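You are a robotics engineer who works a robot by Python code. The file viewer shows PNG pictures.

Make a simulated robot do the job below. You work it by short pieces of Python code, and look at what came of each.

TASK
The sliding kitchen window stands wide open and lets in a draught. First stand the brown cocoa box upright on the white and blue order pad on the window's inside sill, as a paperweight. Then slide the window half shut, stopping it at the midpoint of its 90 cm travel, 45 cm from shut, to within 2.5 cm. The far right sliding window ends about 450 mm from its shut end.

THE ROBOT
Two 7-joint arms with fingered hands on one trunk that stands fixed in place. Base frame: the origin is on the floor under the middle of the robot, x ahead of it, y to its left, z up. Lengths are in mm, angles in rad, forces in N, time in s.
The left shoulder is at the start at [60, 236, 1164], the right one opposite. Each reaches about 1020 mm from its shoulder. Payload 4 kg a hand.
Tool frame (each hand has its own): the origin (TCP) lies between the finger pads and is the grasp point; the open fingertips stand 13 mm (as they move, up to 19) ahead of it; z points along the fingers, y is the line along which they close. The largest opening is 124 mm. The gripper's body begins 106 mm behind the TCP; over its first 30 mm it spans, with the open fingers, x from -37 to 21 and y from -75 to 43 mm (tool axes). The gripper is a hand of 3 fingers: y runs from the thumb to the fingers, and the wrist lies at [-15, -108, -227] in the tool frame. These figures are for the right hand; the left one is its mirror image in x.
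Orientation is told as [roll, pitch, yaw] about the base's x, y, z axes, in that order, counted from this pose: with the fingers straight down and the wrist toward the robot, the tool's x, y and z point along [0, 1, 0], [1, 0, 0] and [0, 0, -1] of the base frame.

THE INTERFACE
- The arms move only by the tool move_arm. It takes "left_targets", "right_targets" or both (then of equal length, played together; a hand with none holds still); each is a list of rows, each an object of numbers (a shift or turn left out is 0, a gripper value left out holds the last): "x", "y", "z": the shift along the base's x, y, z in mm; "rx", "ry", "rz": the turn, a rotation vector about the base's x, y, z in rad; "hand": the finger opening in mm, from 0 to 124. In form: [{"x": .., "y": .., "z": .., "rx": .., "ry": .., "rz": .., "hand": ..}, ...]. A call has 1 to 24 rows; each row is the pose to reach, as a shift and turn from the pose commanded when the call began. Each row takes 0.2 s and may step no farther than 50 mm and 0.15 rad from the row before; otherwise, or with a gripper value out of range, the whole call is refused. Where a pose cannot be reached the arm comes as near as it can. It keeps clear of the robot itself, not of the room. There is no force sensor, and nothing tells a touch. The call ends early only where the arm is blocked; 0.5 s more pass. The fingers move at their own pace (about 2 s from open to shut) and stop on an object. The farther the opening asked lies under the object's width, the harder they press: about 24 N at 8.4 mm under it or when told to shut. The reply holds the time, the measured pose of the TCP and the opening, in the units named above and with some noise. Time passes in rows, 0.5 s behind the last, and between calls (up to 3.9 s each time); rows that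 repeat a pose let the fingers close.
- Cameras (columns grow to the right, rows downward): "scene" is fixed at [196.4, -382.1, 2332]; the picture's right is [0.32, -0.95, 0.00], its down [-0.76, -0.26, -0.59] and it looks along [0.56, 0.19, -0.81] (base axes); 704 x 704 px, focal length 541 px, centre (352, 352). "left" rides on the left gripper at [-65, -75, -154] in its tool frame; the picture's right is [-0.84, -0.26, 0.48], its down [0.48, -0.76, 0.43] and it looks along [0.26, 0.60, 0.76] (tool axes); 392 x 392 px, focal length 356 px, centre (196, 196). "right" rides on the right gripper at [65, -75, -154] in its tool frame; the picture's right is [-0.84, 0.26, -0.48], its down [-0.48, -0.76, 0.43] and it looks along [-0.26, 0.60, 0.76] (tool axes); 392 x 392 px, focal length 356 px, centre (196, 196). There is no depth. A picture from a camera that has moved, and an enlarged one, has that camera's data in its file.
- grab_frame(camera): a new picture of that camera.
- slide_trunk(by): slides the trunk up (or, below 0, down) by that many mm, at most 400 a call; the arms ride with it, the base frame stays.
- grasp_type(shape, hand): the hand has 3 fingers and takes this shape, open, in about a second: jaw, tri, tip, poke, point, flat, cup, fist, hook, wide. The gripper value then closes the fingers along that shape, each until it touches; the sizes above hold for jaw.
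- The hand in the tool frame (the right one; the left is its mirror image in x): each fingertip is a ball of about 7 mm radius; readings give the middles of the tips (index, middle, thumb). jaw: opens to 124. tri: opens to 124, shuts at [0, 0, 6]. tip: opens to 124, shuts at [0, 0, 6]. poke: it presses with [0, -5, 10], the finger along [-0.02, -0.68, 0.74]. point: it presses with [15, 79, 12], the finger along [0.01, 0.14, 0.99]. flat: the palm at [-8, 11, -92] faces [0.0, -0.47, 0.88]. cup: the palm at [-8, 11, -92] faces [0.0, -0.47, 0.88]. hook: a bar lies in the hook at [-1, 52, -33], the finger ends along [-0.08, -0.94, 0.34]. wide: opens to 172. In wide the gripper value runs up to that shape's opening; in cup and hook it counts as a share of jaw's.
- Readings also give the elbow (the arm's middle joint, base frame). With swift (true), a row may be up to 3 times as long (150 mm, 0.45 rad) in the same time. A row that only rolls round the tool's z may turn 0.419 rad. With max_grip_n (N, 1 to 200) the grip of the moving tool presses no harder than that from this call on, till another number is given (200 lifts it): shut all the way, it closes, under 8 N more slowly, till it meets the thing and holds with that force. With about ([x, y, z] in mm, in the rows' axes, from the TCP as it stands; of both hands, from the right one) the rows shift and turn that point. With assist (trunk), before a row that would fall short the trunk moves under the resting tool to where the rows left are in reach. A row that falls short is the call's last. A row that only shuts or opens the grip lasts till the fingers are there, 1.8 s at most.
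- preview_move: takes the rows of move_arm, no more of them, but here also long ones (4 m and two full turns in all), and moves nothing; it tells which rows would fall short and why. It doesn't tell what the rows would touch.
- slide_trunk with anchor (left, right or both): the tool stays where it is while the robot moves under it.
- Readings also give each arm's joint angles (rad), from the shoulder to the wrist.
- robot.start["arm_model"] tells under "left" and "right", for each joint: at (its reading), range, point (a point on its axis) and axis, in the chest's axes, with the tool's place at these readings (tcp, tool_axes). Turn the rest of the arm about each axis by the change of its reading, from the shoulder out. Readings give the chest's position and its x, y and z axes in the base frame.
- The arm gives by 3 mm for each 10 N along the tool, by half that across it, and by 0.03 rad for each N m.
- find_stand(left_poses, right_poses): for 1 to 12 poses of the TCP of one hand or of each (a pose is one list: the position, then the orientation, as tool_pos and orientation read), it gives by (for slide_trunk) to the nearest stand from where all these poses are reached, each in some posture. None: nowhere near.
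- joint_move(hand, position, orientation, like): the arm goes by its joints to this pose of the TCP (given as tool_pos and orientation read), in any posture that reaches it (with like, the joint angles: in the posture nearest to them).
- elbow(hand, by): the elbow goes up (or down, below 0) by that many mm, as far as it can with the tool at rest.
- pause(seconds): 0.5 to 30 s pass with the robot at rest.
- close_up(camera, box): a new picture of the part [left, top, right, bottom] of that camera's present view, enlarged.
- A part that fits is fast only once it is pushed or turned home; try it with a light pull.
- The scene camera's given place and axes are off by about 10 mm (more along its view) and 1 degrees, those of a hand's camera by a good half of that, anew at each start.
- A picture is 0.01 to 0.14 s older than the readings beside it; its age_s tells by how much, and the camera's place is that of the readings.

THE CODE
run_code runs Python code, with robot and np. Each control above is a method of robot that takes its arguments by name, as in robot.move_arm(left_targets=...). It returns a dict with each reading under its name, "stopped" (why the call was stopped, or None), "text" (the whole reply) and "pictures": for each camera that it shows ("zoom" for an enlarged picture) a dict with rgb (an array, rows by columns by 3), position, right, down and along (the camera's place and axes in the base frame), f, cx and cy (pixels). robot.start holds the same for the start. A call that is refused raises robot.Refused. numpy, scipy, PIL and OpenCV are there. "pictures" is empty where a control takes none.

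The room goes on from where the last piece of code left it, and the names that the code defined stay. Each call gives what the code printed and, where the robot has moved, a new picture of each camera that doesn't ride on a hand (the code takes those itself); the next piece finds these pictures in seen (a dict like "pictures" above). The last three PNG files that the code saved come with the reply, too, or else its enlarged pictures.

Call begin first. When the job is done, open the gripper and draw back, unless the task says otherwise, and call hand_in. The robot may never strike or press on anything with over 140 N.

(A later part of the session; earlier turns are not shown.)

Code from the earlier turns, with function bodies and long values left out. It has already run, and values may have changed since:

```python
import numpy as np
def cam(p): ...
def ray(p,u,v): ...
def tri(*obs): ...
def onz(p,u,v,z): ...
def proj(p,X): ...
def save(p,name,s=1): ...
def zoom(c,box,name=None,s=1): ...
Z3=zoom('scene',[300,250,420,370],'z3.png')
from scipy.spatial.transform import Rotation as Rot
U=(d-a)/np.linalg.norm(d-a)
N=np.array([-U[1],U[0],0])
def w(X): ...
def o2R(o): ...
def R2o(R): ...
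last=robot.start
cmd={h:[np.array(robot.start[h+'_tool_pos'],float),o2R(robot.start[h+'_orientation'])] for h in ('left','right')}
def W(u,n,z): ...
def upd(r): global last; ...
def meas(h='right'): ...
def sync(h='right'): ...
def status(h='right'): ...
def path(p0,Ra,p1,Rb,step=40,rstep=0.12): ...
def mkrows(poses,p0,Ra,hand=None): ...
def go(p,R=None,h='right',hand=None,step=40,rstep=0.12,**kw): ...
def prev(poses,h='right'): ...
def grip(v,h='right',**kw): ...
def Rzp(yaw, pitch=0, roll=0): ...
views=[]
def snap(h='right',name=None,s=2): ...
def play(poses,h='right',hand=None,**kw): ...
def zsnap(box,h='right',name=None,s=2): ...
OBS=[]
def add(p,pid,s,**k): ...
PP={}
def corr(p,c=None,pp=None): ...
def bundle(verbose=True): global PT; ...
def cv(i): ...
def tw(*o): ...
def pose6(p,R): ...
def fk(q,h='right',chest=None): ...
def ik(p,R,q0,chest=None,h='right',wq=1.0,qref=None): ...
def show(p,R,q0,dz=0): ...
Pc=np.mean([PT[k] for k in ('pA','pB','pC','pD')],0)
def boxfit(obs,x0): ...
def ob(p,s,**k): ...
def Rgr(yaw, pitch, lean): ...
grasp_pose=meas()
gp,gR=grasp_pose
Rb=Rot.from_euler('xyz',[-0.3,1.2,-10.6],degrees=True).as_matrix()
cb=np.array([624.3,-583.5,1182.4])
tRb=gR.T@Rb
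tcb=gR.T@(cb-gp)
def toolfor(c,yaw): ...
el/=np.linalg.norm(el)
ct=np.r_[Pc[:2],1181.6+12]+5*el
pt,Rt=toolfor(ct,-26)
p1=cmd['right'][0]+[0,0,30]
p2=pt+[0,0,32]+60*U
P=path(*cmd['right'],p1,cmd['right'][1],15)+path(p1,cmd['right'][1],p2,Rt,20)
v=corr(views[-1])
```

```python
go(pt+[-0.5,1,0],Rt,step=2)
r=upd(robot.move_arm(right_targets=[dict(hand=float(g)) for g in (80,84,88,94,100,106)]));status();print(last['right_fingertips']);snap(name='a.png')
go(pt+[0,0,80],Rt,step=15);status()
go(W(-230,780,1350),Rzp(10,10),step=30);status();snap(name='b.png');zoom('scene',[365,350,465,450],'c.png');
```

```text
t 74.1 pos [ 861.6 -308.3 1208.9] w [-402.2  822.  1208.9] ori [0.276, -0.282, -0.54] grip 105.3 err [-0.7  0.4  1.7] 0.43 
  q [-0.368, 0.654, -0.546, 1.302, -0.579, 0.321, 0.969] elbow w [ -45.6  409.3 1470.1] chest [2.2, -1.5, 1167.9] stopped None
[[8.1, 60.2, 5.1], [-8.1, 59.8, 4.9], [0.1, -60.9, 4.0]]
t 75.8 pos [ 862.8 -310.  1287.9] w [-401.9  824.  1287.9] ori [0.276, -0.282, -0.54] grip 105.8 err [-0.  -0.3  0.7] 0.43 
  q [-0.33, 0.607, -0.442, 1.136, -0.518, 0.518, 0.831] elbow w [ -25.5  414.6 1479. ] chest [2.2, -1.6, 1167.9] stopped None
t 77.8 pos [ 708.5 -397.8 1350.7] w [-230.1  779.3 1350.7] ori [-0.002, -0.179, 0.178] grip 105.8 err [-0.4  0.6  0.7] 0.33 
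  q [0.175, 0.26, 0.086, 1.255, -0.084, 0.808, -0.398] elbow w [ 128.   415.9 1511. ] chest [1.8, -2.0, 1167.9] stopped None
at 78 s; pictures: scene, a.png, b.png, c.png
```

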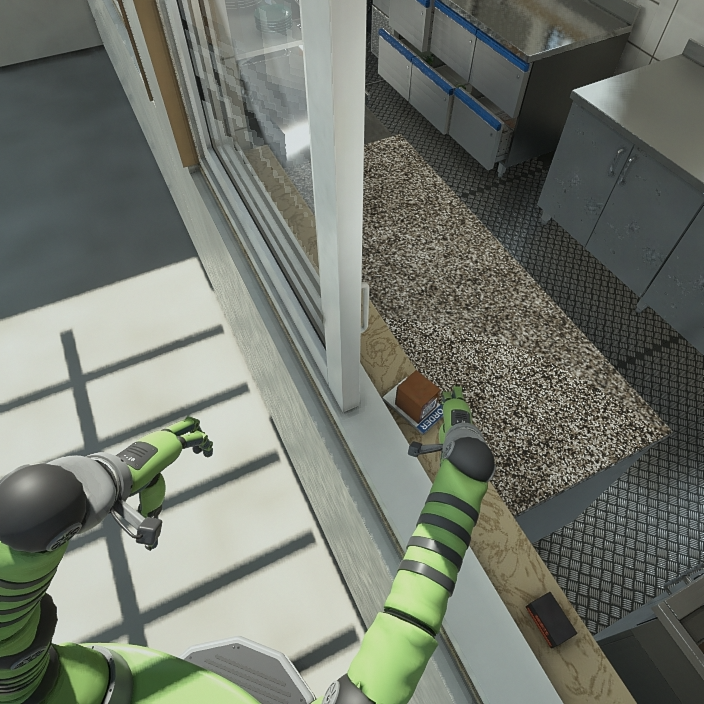

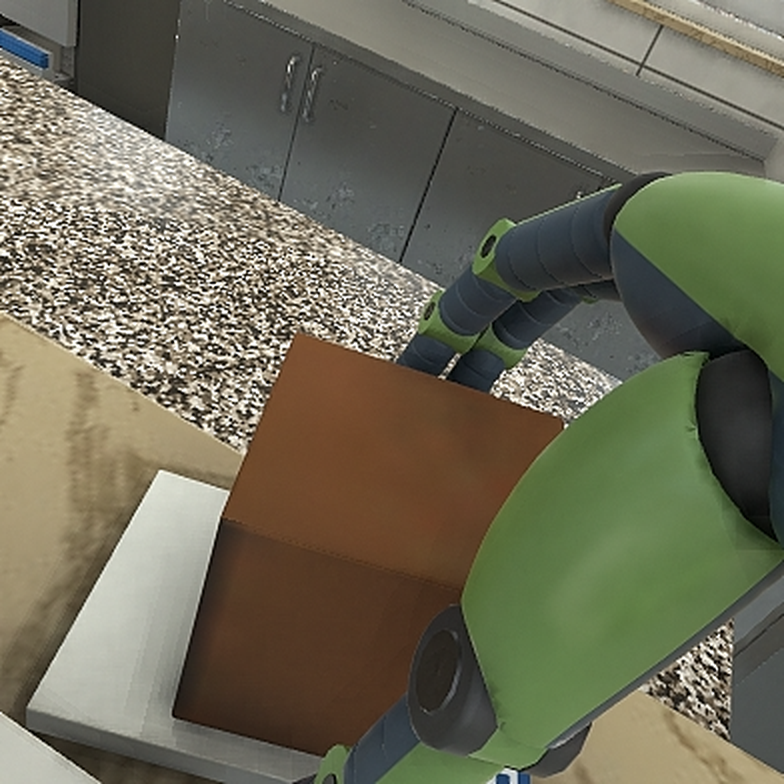

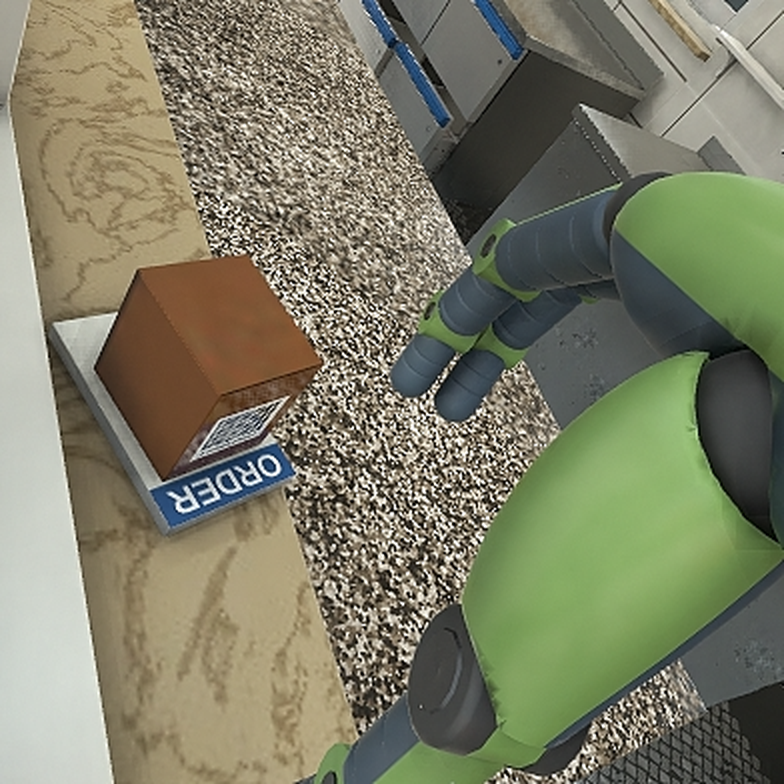

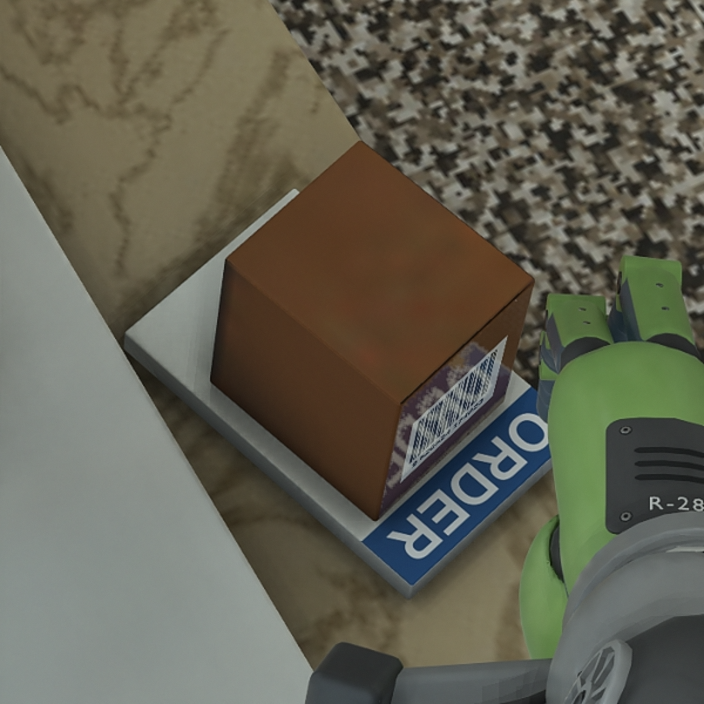

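```python
print('box fit');boxfit(ob(corr(views[-1]),2,b1=(137,269),b4=(247,255),b3=(322,362),b2=(219,395),c1=(95,368),c2=(165,481)),np.r_[ct,0,0,-26]);print('pad centre',Pc)
for i,uv in [(9,(255,279)),(9,(604,595)),(11,(286,216)),(11,(577,449)),(9,(321,359)),(9,(405,433))]:
    print(i,w(onz(corr(views[i],pp=PP[8 if i==9 else 10]),uv[0]/2,uv[1]/2,1190)))
go(W(0,700,1400),Rzp(-50,5));status()
P=path(*cmd['right'],W(290,690,1330),Rzp(-115,0));prev(P)
```

```text
box fit
centre [ 867.8 -311.5 1192.8] rpy [ -0.7  -0.3 -26.9] res [-0.1  0.2 -0.4 -0.2  0.5  0.3  0.  -0.2  0.2  0.  -0.3 -0.2]
pad centre [ 870.5 -308.2 1150.5]
9 [ 462.1  755.8 1190. ]
9 [ 460.6  639.4 1190. ]
11 [ 467.   757.7 1190. ]
11 [ 461.2  641.5 1190. ]
9 [ 454.1  729.5 1190. ]
9 [ 454.6  701.9 1190. ]
t 80.2 pos [ 487.4 -501.4 1400.3] w [   0.6  699.3 1400.3] ori [-0.001, -0.093, -0.875] grip 105.8 err [-0.9  0.1  0.3] 0.36 
  q [0.08, -0.176, 0.038, 1.623, -0.895, 1.168, 0.88] elbow w [ 237.   280.4 1542.3] chest [1.4, -0.3, 1168.3] stopped None
every row is in reach
right fingertips at the last pose, as now bent (base frame): [[255.0, -755.0, 1326.0], [240.0, -747.0, 1326.0], [299.0, -642.0, 1326.0]]
at 80 s; pictures: scene
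```

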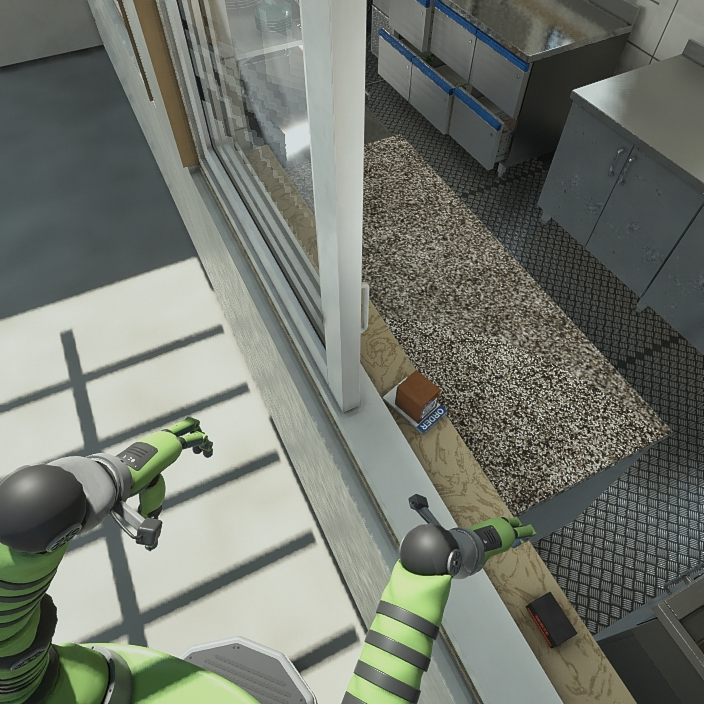

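```python
go(W(280,660,1330),Rzp(-120,0));status();snap(name='a.png');i_j=len(views)-1
zsnap([100,110,260,270],name='b.png')
```

```text
t 83.8 pos [ 259.3 -667.8 1329.1] w [ 280.1  659.4 1329.1] ori [-0.004, -0.005, -2.096] grip 105.8 err [-0.5  0.4 -0.9] 0.38 
  q [0.431, -0.267, -0.143, 1.71, -0.984, 1.485, 1.564] elbow w [ 245.3  247.6 1543.8] chest [1.1, -0.5, 1168.3] stopped None
at 84 s; pictures: scene, a.png, b.png
```

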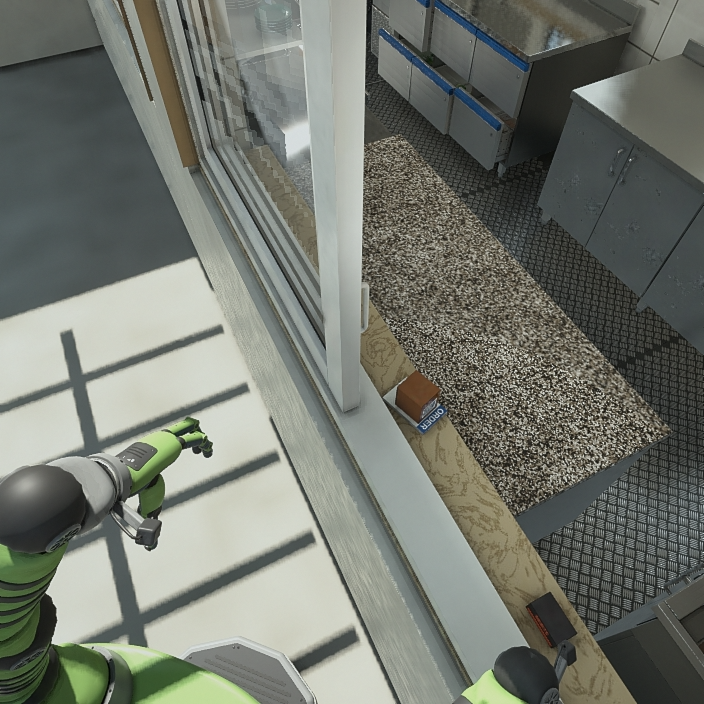

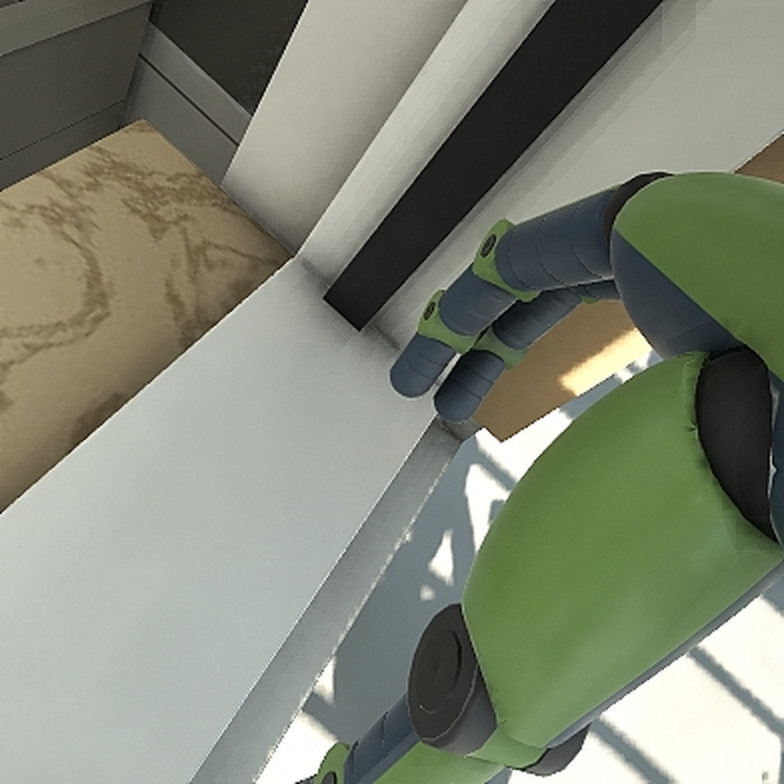

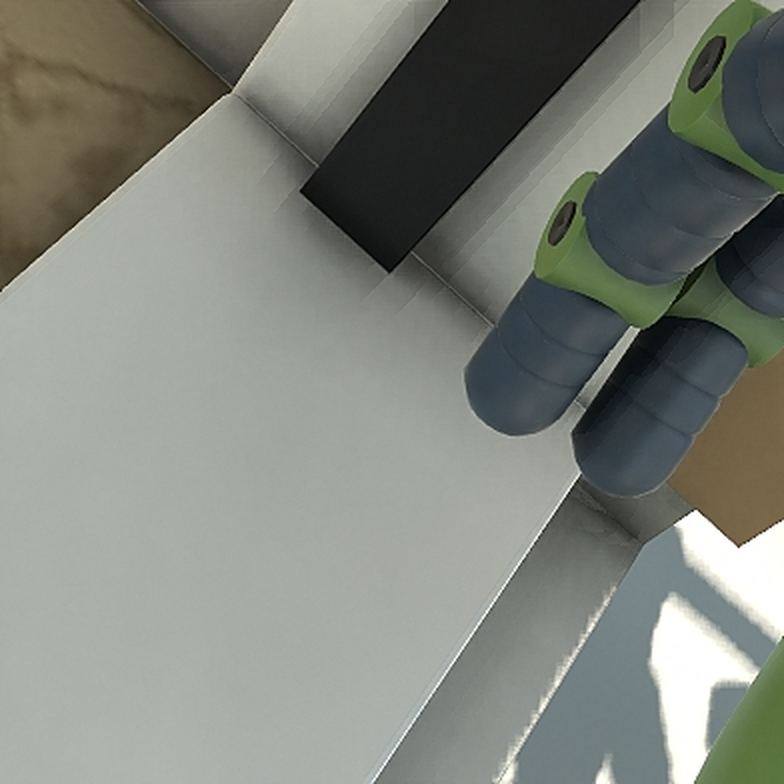

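```python
OBS[:]=[o for o in OBS if not(o[2]=='j1')]
add(views[i_j+1],i_j,2,j1=(233,93),s1=(300,190),s2=(390,273))
add(views[i_j],i_j,2,sc=(143,119))
add(views[9],8,2,s2=(405,433),j1=(256,276))
add(views[11],10,2,j1=(287,217))
bundle(False)
for k in ('j1','j2','s1','s2','sc','st1','st2','f1'): print(k,w(PT[k]))
vj=corr(views[i_j+1],pp=PP[i_j])
for uv in [(233,93),(415,252),(492,324),(582,405),(0,292),(372,784),(580,475)]: print(w(onz(vj,uv[0]/2,uv[1]/2,PT['s1'][2])))
go(W(0,700,1420),Rzp(-50,5))
go(W(-250,660,1400),Rzp(45,0));status();snap(name='a.png');i_s=len(views)-1
go(W(-230,700,1480),Rzp(50,45));status();snap(name='b.png')
```

```text
j1 [ 469.6  756.9 1186.9]
j2 [ 473.2  638.6 1182.4]
s1 [ 464.2  730.3 1183.6]
s2 [ 463.7  702.4 1184.2]
sc [ 523.7  900.7 1128.8]
st1 [-440.5  646.1 1197.4]
st2 [-443.   688.4 1194.6]
f1 [-600.   745.4 1187.9]
[ 472.6  757.4 1183.6]
[ 474.7  701.4 1183.6]
[ 474.4  676.4 1183.6]
[ 474.9  647.4 1183.6]
[ 388.5  757.6 1183.6]
[ 360.4  637.3 1183.6]
[ 457.9  638.1 1183.6]
t 90.8 pos [ 640.2 -298.6 1400.7] w [-250.4  660.6 1400.7] ori [0.002, -0.005, 0.786] grip 105.8 err [ 0.7 -0.1  0.7] 0.31 
  q [0.023, 0.307, 0.084, 1.052, 0.086, 1.332, -0.815] elbow w [  97.1  410.3 1512.8] chest [1.9, -1.7, 1167.4] stopped None
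t 92.9 pos [ 653.4 -342.2 1481.3] w [-229.4  701.  1481.3] ori [0.006, -0.791, 0.867] grip 105.8 err [ 0.3 -1.1  1.3] 0.41 
  q [0.44, 0.182, 0.171, 1.253, 1.042, 1.185, -1.473] elbow w [ 169.   403.4 1515. ] chest [1.7, -1.9, 1167.4] stopped None
at 93 s; pictures: scene, a.png, b.png
```

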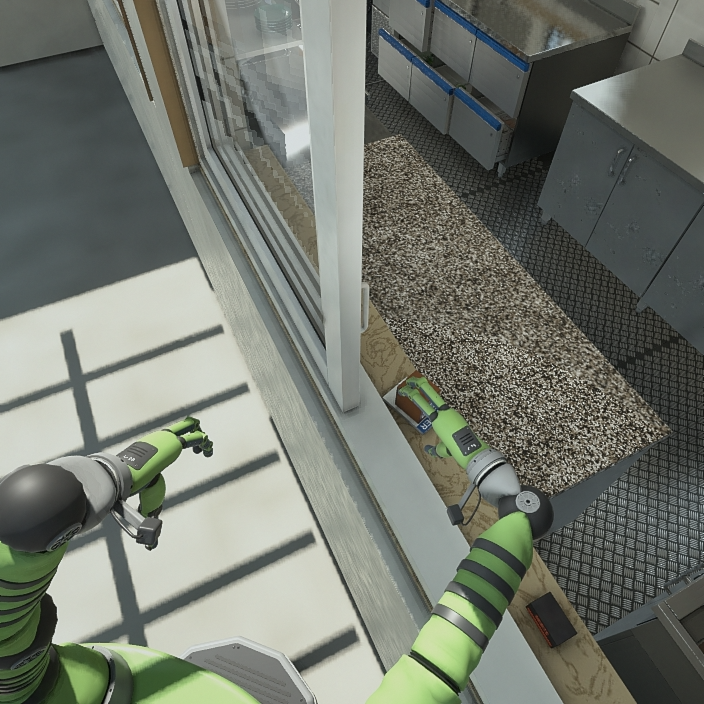

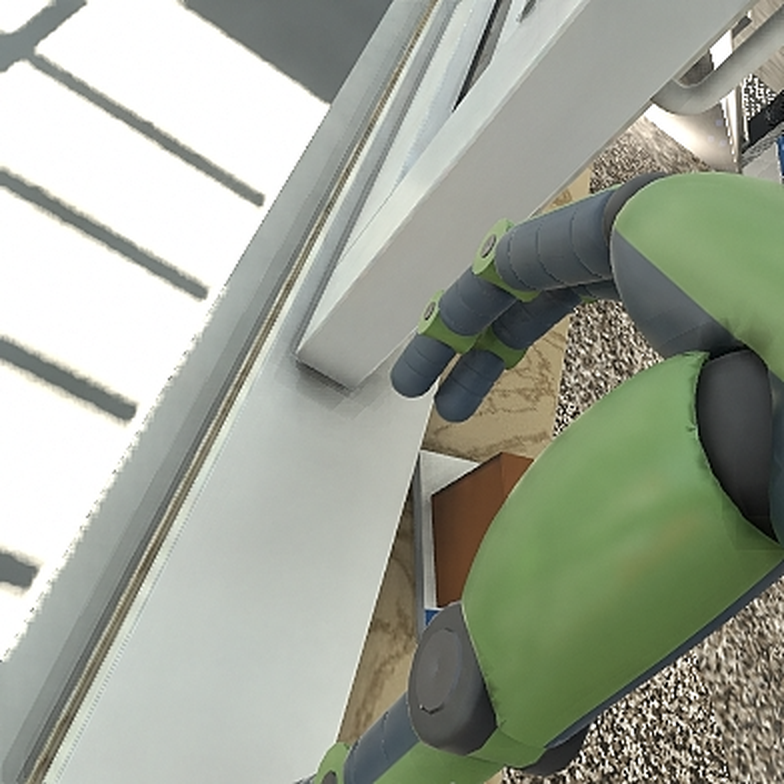

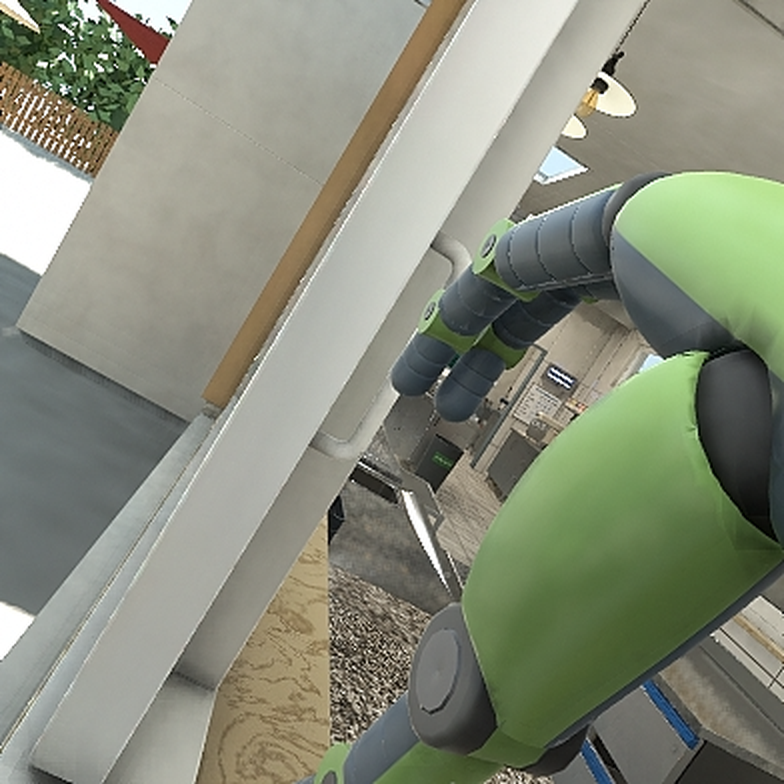

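```python
add(views[i_s],i_s,2,st1=(298,359),st2=(353,390),pD=(420,451))
add(views[i_s+1],i_s+1,2,st1=(31,767),f1=(216,689))
bundle(False)
for k in ('j1','j2','s1','s2','sc','st1','st2','f1','pD'): print(k,w(PT[k]))
def cvv(i,pid=None): return corr(views[i],pp=PP.get(i if pid is None else pid))
print('handle low corner',tw((cvv(4),153/2,213/2),(cvv(3),209/2,102/2),(corr(Z3),381,462),(cvv(13,12),487/2,481/2),(cvv(i_s),690/2,99/2),(cvv(i_s+1),343/2,450/2)))
print('handle top corner',tw((cvv(4),260/2,10/2),(corr(Z3),388,208),(cvv(i_s+1),459/2,255/2)))
go(W(-180,680,1480),Rzp(50,45))
r=upd(robot.grasp_type(shape='hook',hand='right'));status();print(r['text']);snap(name='a.png')
```

```text
j1 [ 469.9  757.3 1187.3]
j2 [ 473.4  638.9 1183. ]
s1 [ 464.5  730.6 1184. ]
s2 [ 464.   702.7 1184.7]
sc [ 524.   901.1 1129.2]
st1 [-443.   647.9 1195. ]
st2 [-443.9  688.9 1194.6]
f1 [-602.4  745.3 1186.8]
pD [-460.8  764.4 1151.2]
handle low corner (array([-478. ,  715.6, 1443.8]), [0.6, 0.7, 3.5, 1.1, 1.8, 3.5])
handle top corner (array([-478.7,  716.3, 1575.4]), [3.3, 4.5, 5.6])
t 95.6 pos [ 604.7 -361.2 1480.8] w [-181.3  680.6 1480.8] ori [0.006, -0.791, 0.867] grip 39.7 err [1.4 0.4 0.8] 0.41 
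  q [0.504, 0.077, 0.138, 1.361, 1.093, 1.265, -1.522] elbow w [ 189.2  371.  1528.3] chest [1.5, -2.0, 1167.4] stopped None
time: 95.6
left_tool_pos: [356.3, -68.8, 1632.4]
left_orientation: [0.002, 0.002, 0.0]
left_gripper_width: 123.4
left_shape: jaw
left_fingertips: [[-7.4, 68.9, 5.5], [9.2, 68.8, 5.3], [-0.3, -69.3, 1.9]]
left_joint angles: [-1.368, 0.672, -0.827, 0.295, -0.199, 2.03, 0.506]
left_elbow: [145.1, 94.1, 1534.2]
right_tool_pos: [604.7, -361.2, 1480.8]
right_orientation: [0.006, -0.791, 0.867]
right_gripper_width: 39.7
right_shape: hook
right_fingertips: [[7.2, 39.1, -16.5], [-9.4, 44.1, -9.1], [57.8, 70.7, -46.8]]
right_joint angles: [0.504, 0.077, 0.138, 1.361, 1.093, 1.265, -1.522]
right_elbow: [123.2, -397.8, 1528.3]
trunk travel left (down, up): [-531.0, 59.0]
chest position: [1.5, -2.0, 1167.4]
chest axes: [[1.0, 0.0, -0.0011], [0.0, 1.0, 0.0014], [0.0011, -0.0014, 1.0]]
at 96 s; pictures: scene, a.png
```

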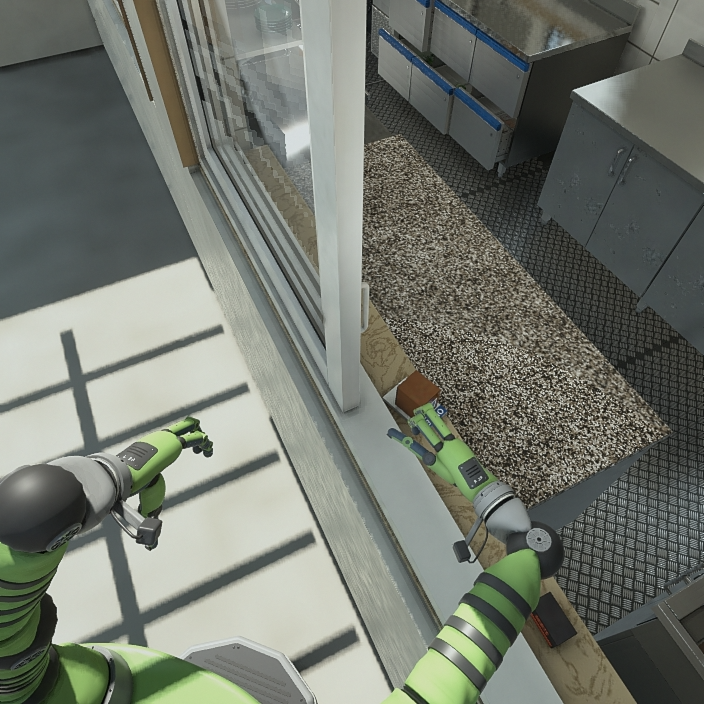

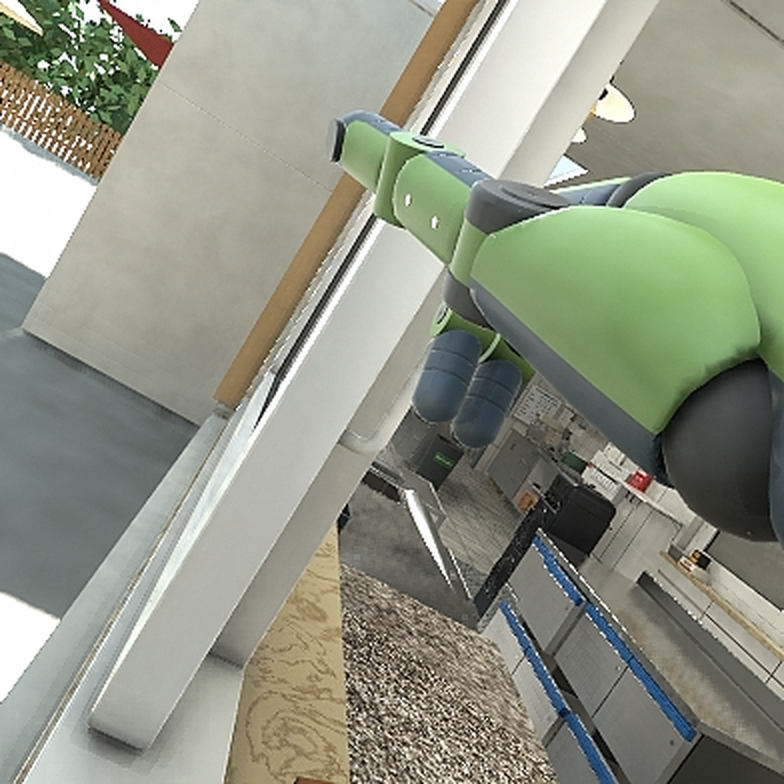

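```python
zt=zoom('scene',[375,390,495,510],'b.png')
def Rhook(psi,up=0):
    a=np.radians(psi);z=-np.cos(a)*U-np.sin(a)*N;y=-np.sin(a)*U+np.cos(a)*N;x=np.cross(y,z)
    R=np.array([x,y,z]).T
    return Rot.from_rotvec(N*np.radians(up)).as_matrix()@R
BAR=np.array([-1,52,-33.])
def hookpose(u,n,z,psi=25,up=0):
    R=Rhook(psi,up);return W(u,n,z)-R@BAR,R
print(Rhook(25,10)[:,2])
q=np.array(last['right_joint angles'])
P=path(*cmd['right'],*hookpose(-300,760,1530),60,0.25)+path(*hookpose(-300,760,1530),*hookpose(-485,750,1530),100)+path(*hookpose(-485,750,1530),*hookpose(-20,720,1530),100)
for p,R in P: q=show(p,R,q,4)
prev(P)
```

```text
[0.3 0.9 0.2]
err 0.0 [0.49, 0.11, 0.14, 1.35, 1.14, 1.22, -1.33] elbow [ 182.1  383.  1523. ] wrist [  39.7  726.7 1555.6]
err 0.0 [0.48, 0.14, 0.14, 1.35, 1.18, 1.16, -1.14] elbow [ 177.1  390.5 1520.1] wrist [  25.3  730.8 1546. ]
err 0.0 [0.46, 0.15, 0.15, 1.36, 1.22, 1.08, -0.95] elbow [ 172.9  395.  1518.5] wrist [  10.5  730.8 1536.5]
err 0.0 [0.43, 0.16, 0.15, 1.39, 1.26, 1.0, -0.77] elbow [ 169.4  397.  1517.9] wrist [  -5.   727.1 1528. ]
err 0.0 [0.41, 0.16, 0.16, 1.42, 1.3, 0.91, -0.58] elbow [ 166.4  397.  1518.3] wrist [ -21.4  719.8 1521.2]
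err 0.0 [0.38, 0.16, 0.17, 1.44, 1.32, 0.81, -0.38] elbow [ 163.5  395.6 1519.4] wrist [ -38.7  709.6 1517. ]
err 0.0 [0.34, 0.16, 0.17, 1.47, 1.33, 0.71, -0.17] elbow [ 160.3  393.5 1520.9] wrist [ -57.   697.2 1515.9]
err 0.0 [0.2, 0.31, 0.2, 1.34, 1.27, 0.55, -0.13] elbow [ 112.1  425.9 1504.5] wrist [-149.5  692.2 1515.9]
err 0.0 [0.03, 0.49, 0.15, 1.13, 1.15, 0.45, -0.0] elbow [  42.2  447.5 1480.2] wrist [-242.   687.2 1515.9]
err 0.0 [0.16, 0.28, 0.16, 1.38, 1.31, 0.54, -0.16] elbow [ 114.8  416.8 1510.2] wrist [-149.   681.2 1515.9]
err 0.0 [0.26, 0.11, 0.1, 1.54, 1.37, 0.7, -0.21] elbow [ 166.8  375.7 1528.7] wrist [ -56.   675.2 1515.9]
err 0.0 [0.34, -0.02, 0.0, 1.64, 1.37, 0.88, -0.21] elbow [ 202.1  334.9 1538.6] wrist [  37.   669.2 1515.9]
err 0.0 [0.43, -0.12, -0.11, 1.69, 1.35, 1.08, -0.19] elbow [ 223.2  302.5 1542.7] wrist [ 130.   663.2 1515.9]
err 0.0 [0.5, -0.17, -0.25, 1.67, 1.32, 1.31, -0.18] elbow [ 233.3  284.9 1543.7] wrist [ 223.   657.2 1515.9]
every row is in reach
right fingertips at the last pose, as now bent (base frame): [[510.0, -483.0, 1539.0], [517.0, -477.0, 1522.0], [529.0, -522.0, 1590.0]]
at 96 s; pictures: scene, b.png
```

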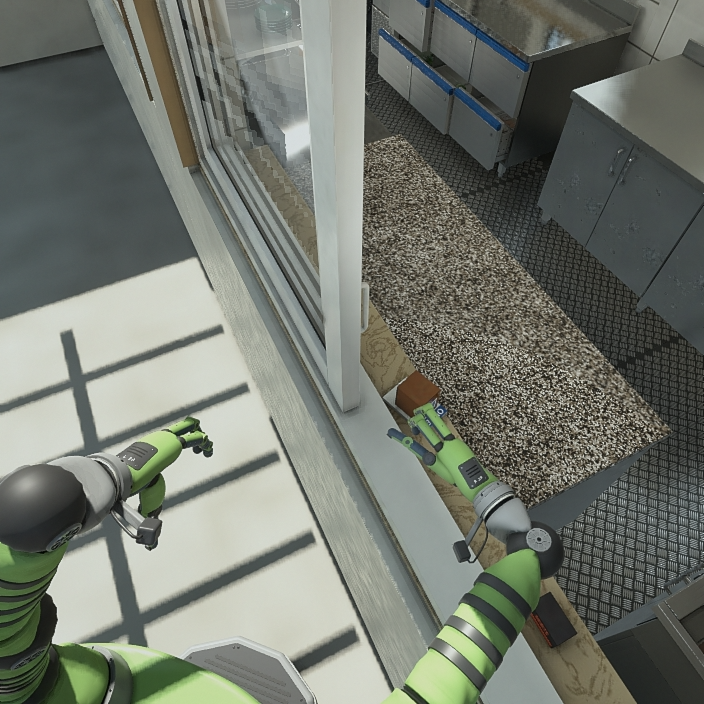

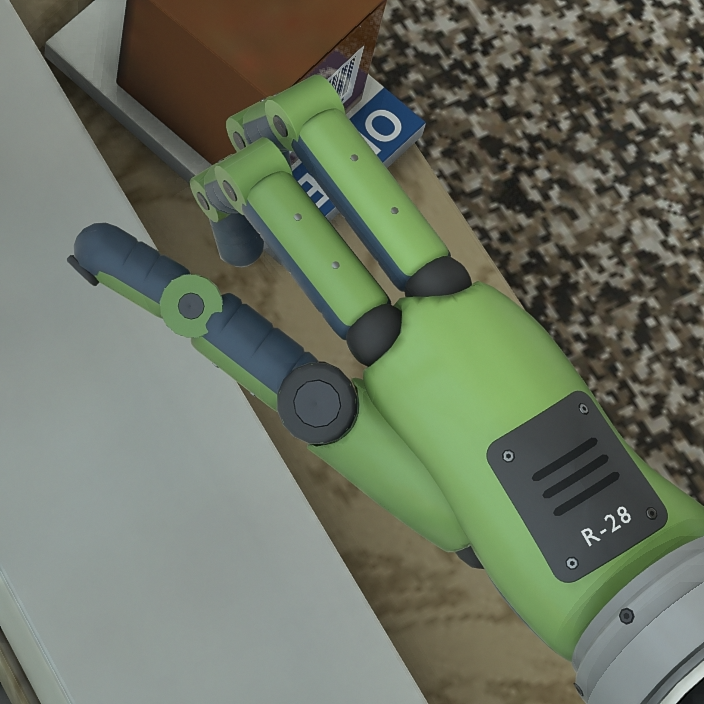

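```python
zt=dict(zt);zt['cam']='scene'
tp,tR=meas();vv=corr(views[-1])
for nm,a,b in [('tip',(98,246),(355,133)),('kn1',(190,305),(418,142)),('kn2',(317,402),(520,193))]:
    x,e=tri((corr(zt),*a),(vv,b[0]/2,b[1]/2));print(nm,tR.T@(x-tp),e)
for t in last['right_fingertips']: print(proj(corr(zt),tp+tR@t),2*proj(vv,tp+tR@t))
go(*hookpose(-300,760,1535),step=30,rstep=0.1);status();snap(name='a.png');zoom('scene',[330,240,490,400],'b.png');
```

```text
tip [ 58.4  70.5 -50. ] [2.8, 2.8]
kn1 [ 47.5  52.1 -70.5] [2.8, 2.8]
kn2 [ 33.2  21.7 -94.2] [3.0, 3.0]
[227.1 235.4] [437.7 396.3]
[256.4 188.1] [474.9 421.6]
[ 85.8 246.7] [362.4 146.7]
t 99.6 pos [ 707.7 -287.3 1535.5] w [-306.6  699.5 1535.5] ori [1.572, 0.001, -0.36] grip 40.1 err [-0.5 -1.4 -0.5] 0.16 
  q [0.33, 0.159, 0.169, 1.457, 1.311, 0.707, -0.145] elbow w [ 162.2  392.6 1522.1] chest [1.7, -1.9, 1167.4] stopped None
at 100 s; pictures: scene, a.png, b.png
```

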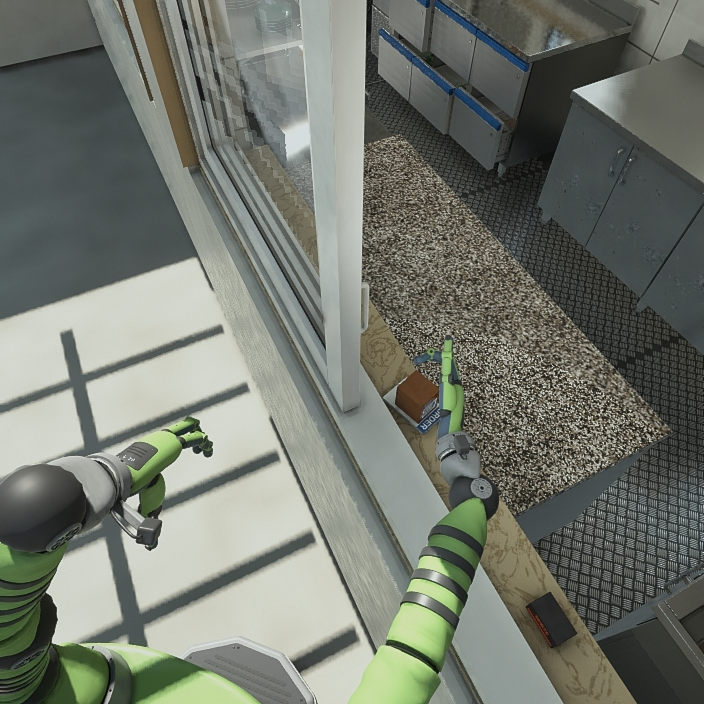

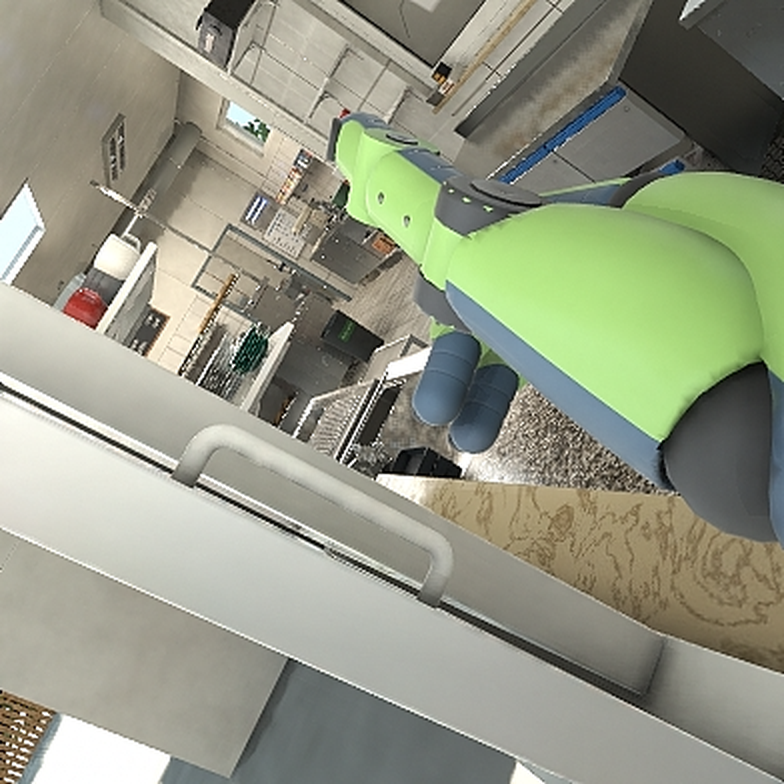

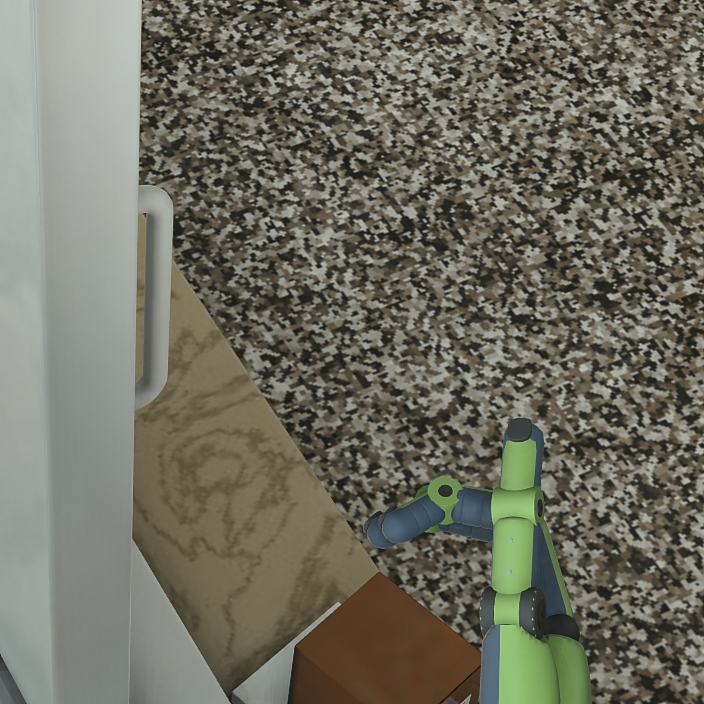

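```python
iA=len(views)-1
go(*hookpose(-410,765,1530),step=25);status();snap(name='a.png');iB=len(views)-1
zoom('scene',[330,250,450,370],'b.png');
```

```text
t 101.3 pos [ 790.1 -212.7 1532.1] w [-417.7  703.6 1532.1] ori [1.574, 0.0, -0.364] grip 40.1 err [-0.4  0.1  1.1] 0.21 
  q [0.178, 0.36, 0.206, 1.265, 1.215, 0.532, -0.075] elbow w [  97.6  435.1 1495.5] chest [1.9, -1.7, 1167.4] stopped None
at 101 s; pictures: scene, a.png, b.png
```

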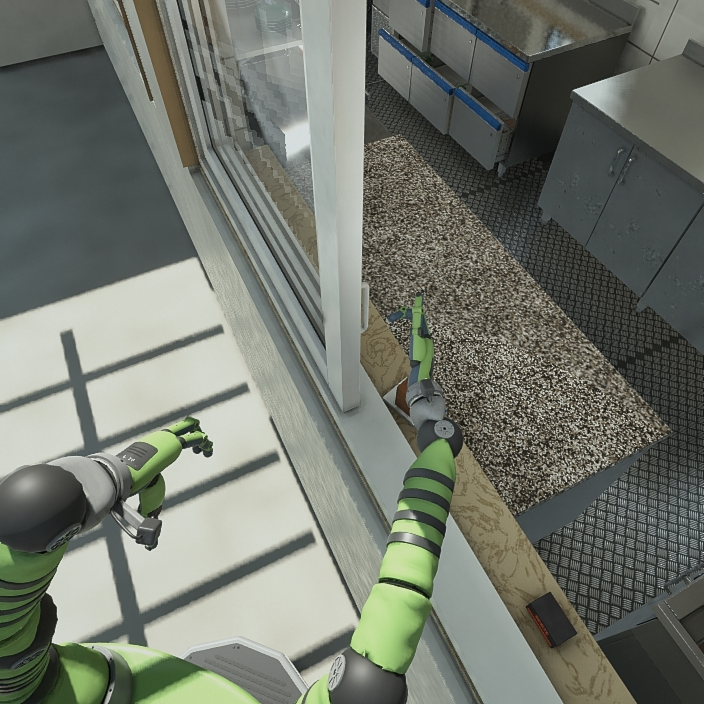

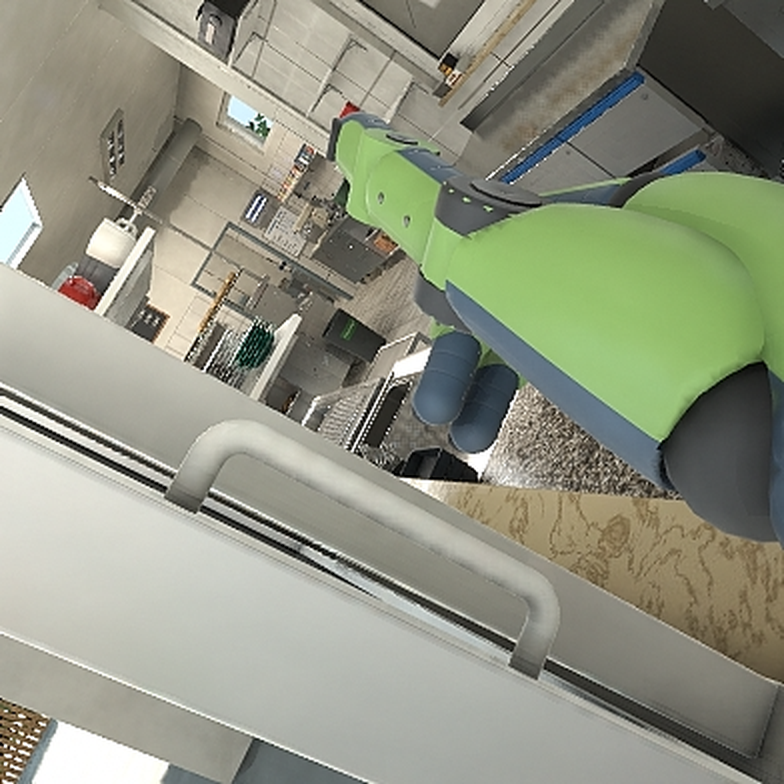

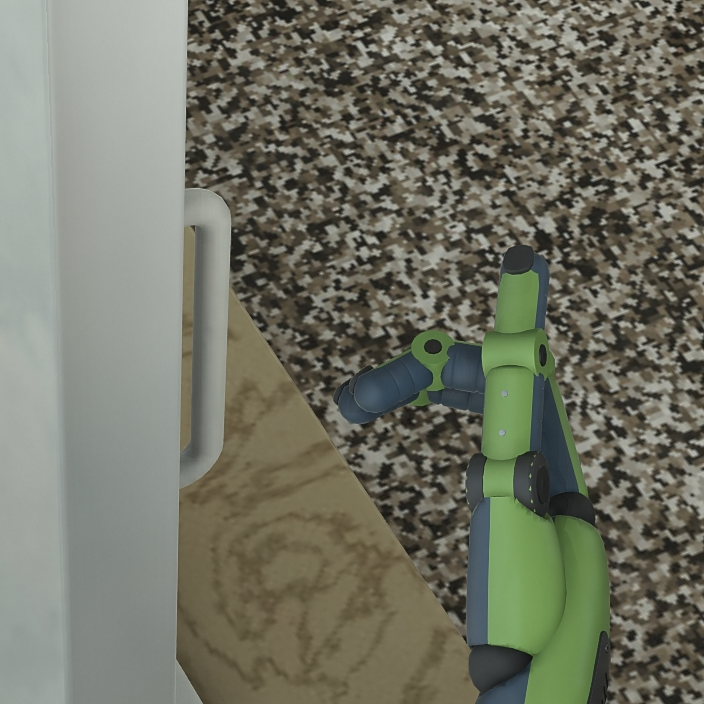

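```python
def vline(obs):
    A=[];b=[]
    for p,u,v in obs:
        o,d=ray(p,u,v);nn=np.array([-d[1],d[0]]);nn/=np.linalg.norm(nn);A.append(nn);b.append(nn@o[:2])
    A=np.array(A);b=np.array(b);x=np.linalg.lstsq(A,b,rcond=None)[0];return w(np.r_[x,0]),A@x-b
print('bar',vline([(cvv(iA),320/2,483/2),(cvv(iB),390/2,510/2),(cvv(4),210/2,118/2),(cvv(13,12),600/2,291/2),(corr(Z3),386,340),(cvv(i_s),750/2,55/2),(cvv(i_s+1),375/2,418/2)]))
print('top root',tw((cvv(iA),184/2,480/2),(cvv(iB),182/2,503/2)),'bottom root',tw((cvv(iA),429/2,600/2),(cvv(iB),524/2,671/2),(cvv(4),111/2,198/2)))
print('sash inner corner',vline([(cvv(iB),200/2,517/2),(cvv(iB),520/2,674/2),(cvv(iA),190/2,487/2),(corr(Z3),357,340),(cvv(13,12),385/2,468/2)]))
tp,tR=meas();vv=cvv(iB)
for t in last['right_fingertips']: print(w(tp+tR@t),2*proj(vv,tp+tR@t))
```

```text
bar (array([-476.5,  718.2,    0. ]), array([-1. , -1.4,  1.7, -0.1,  1.5, -1.3,  0.6]))
top root (array([-455.8,  689.8, 1581. ]), [0.6, 0.6]) bottom root (array([-488.8,  689.1, 1436. ]), [0.6, 1.7, 1.2])
sash inner corner (array([-435.7,  689.3,    0. ]), array([-0. , -0.7, -0.3, -0.3,  1.3]))
[-418.7  745.8 1538.9] [438.6 394.3]
[-428.2  746.7 1521.9] [475.7 422.3]
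[-404.9  787.5 1589.7] [362.7 141.9]
at 101 s; pictures: none, as the robot has not moved
```

```python
go(*hookpose(-491,760,1525),step=20,max_grip_n=200);status();snap(name='a.png')
go(*hookpose(-491,735,1525),step=8);status();snap(name='b.png')
zoom('scene',[330,250,420,340],'c.png');
tp,tR=meas()
for t in last['right_fingertips']: print(w(tp+tR@t))
```

```text
t 103.0 pos [ 846.  -153.  1526.3] w [-499.4  699.8 1526.3] ori [1.574, 0.0, -0.364] grip 40.1 err [ 0.9 -0.3  0.3] 0.21 
  q [0.045, 0.52, 0.176, 1.084, 1.11, 0.45, 0.03] elbow w [  33.   455.5 1472.5] chest [2.2, -1.6, 1167.4] stopped None
t 104.2 pos [ 828.6 -135.2 1526.5] w [-499.3  674.9 1526.5] ori [1.574, 0.0, -0.364] grip 40.1 err [ 1.  -0.4  0.5] 0.21 
  q [0.052, 0.475, 0.222, 1.18, 1.162, 0.393, -0.04] elbow w [  48.2  445.7 1483. ] chest [2.1, -1.5, 1167.4] stopped None
[-500.4  717.1 1533.3]
[-509.8  718.  1516.3]
[-486.5  758.8 1584.1]
at 104 s; pictures: scene, a.png, b.png, c.png
```

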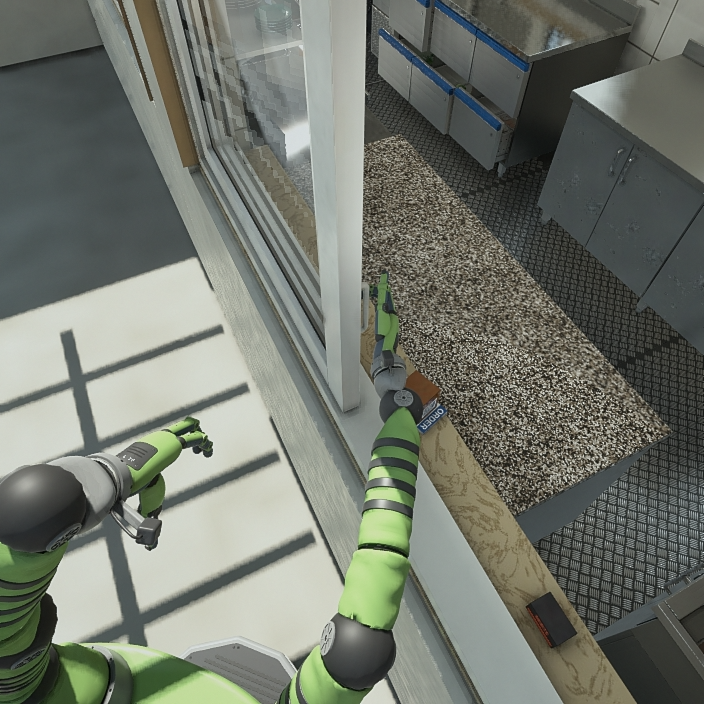

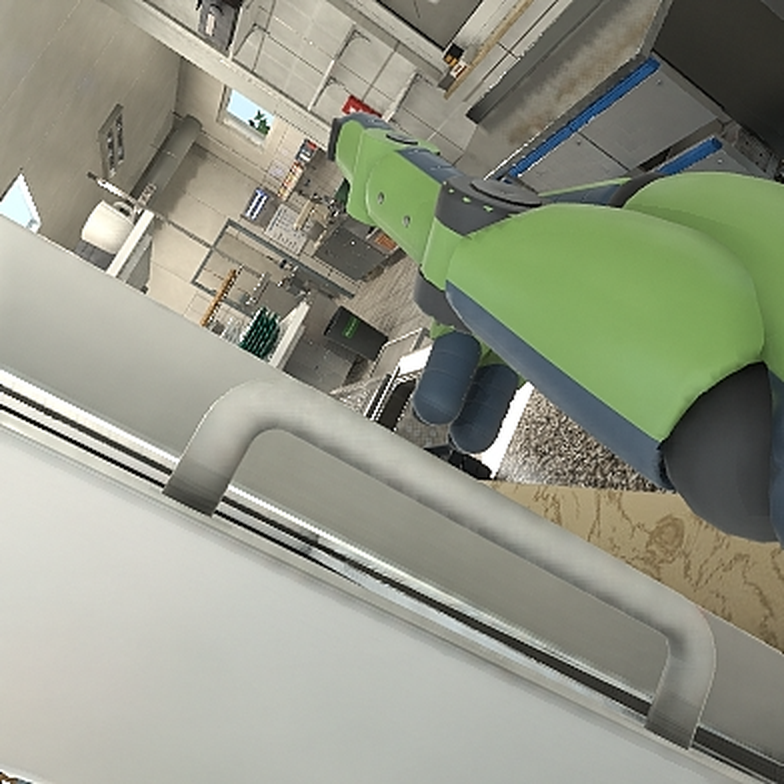

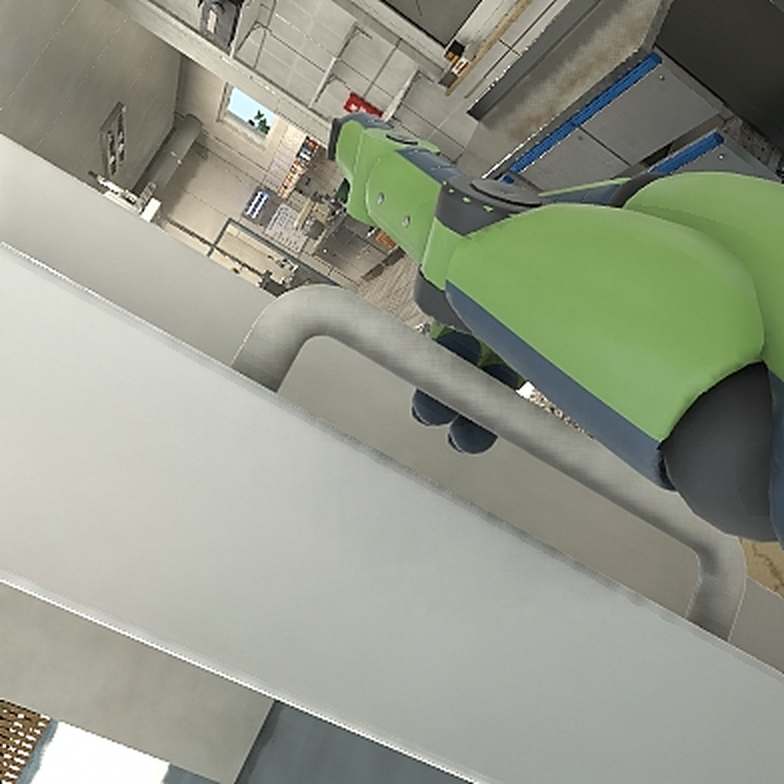

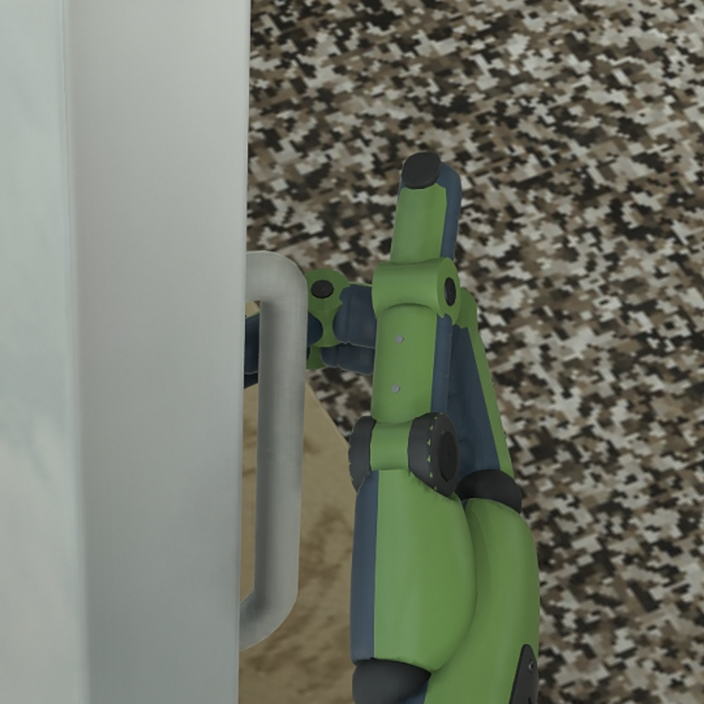

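```python
def hk(u): return hookpose(u,720+0.011*(u+485),1525)
go(*hk(-491),step=5);status();snap(name='a.png')
go(*hk(-445),step=4);status();print(last['right_fingertips']);snap(name='b.png')
zz=zoom('scene',[320,340,460,480],'c.png');
```

```text
t 105.4 pos [ 816.9 -125.1 1526.8] w [-498.   659.5 1526.8] ori [1.574, 0.0, -0.364] grip 40.1 err [-0.2 -1.1  0.8] 0.21 
  q [0.059, 0.445, 0.253, 1.236, 1.199, 0.361, -0.086] elbow w [  55.4  438.8 1489.5] chest [2.1, -1.5, 1167.4] stopped None
t 108.4 pos [ 784.4 -153.5 1525.4] w [-454.9  657.2 1525.4] ori [1.568, 0.002, -0.343] grip 39.9 err [-0.1  2.9 -0.6] 1.13 
  q [0.145, 0.354, 0.279, 1.34, 1.257, 0.428, -0.145] elbow w [  92.7  430.5 1502.4] chest [3.0, -1.7, 1166.5] stopped None
[[7.9, 39.3, -16.8], [-10.2, 43.5, -8.7], [57.8, 70.7, -46.8]]
at 108 s; pictures: scene, a.png, b.png, c.png
```

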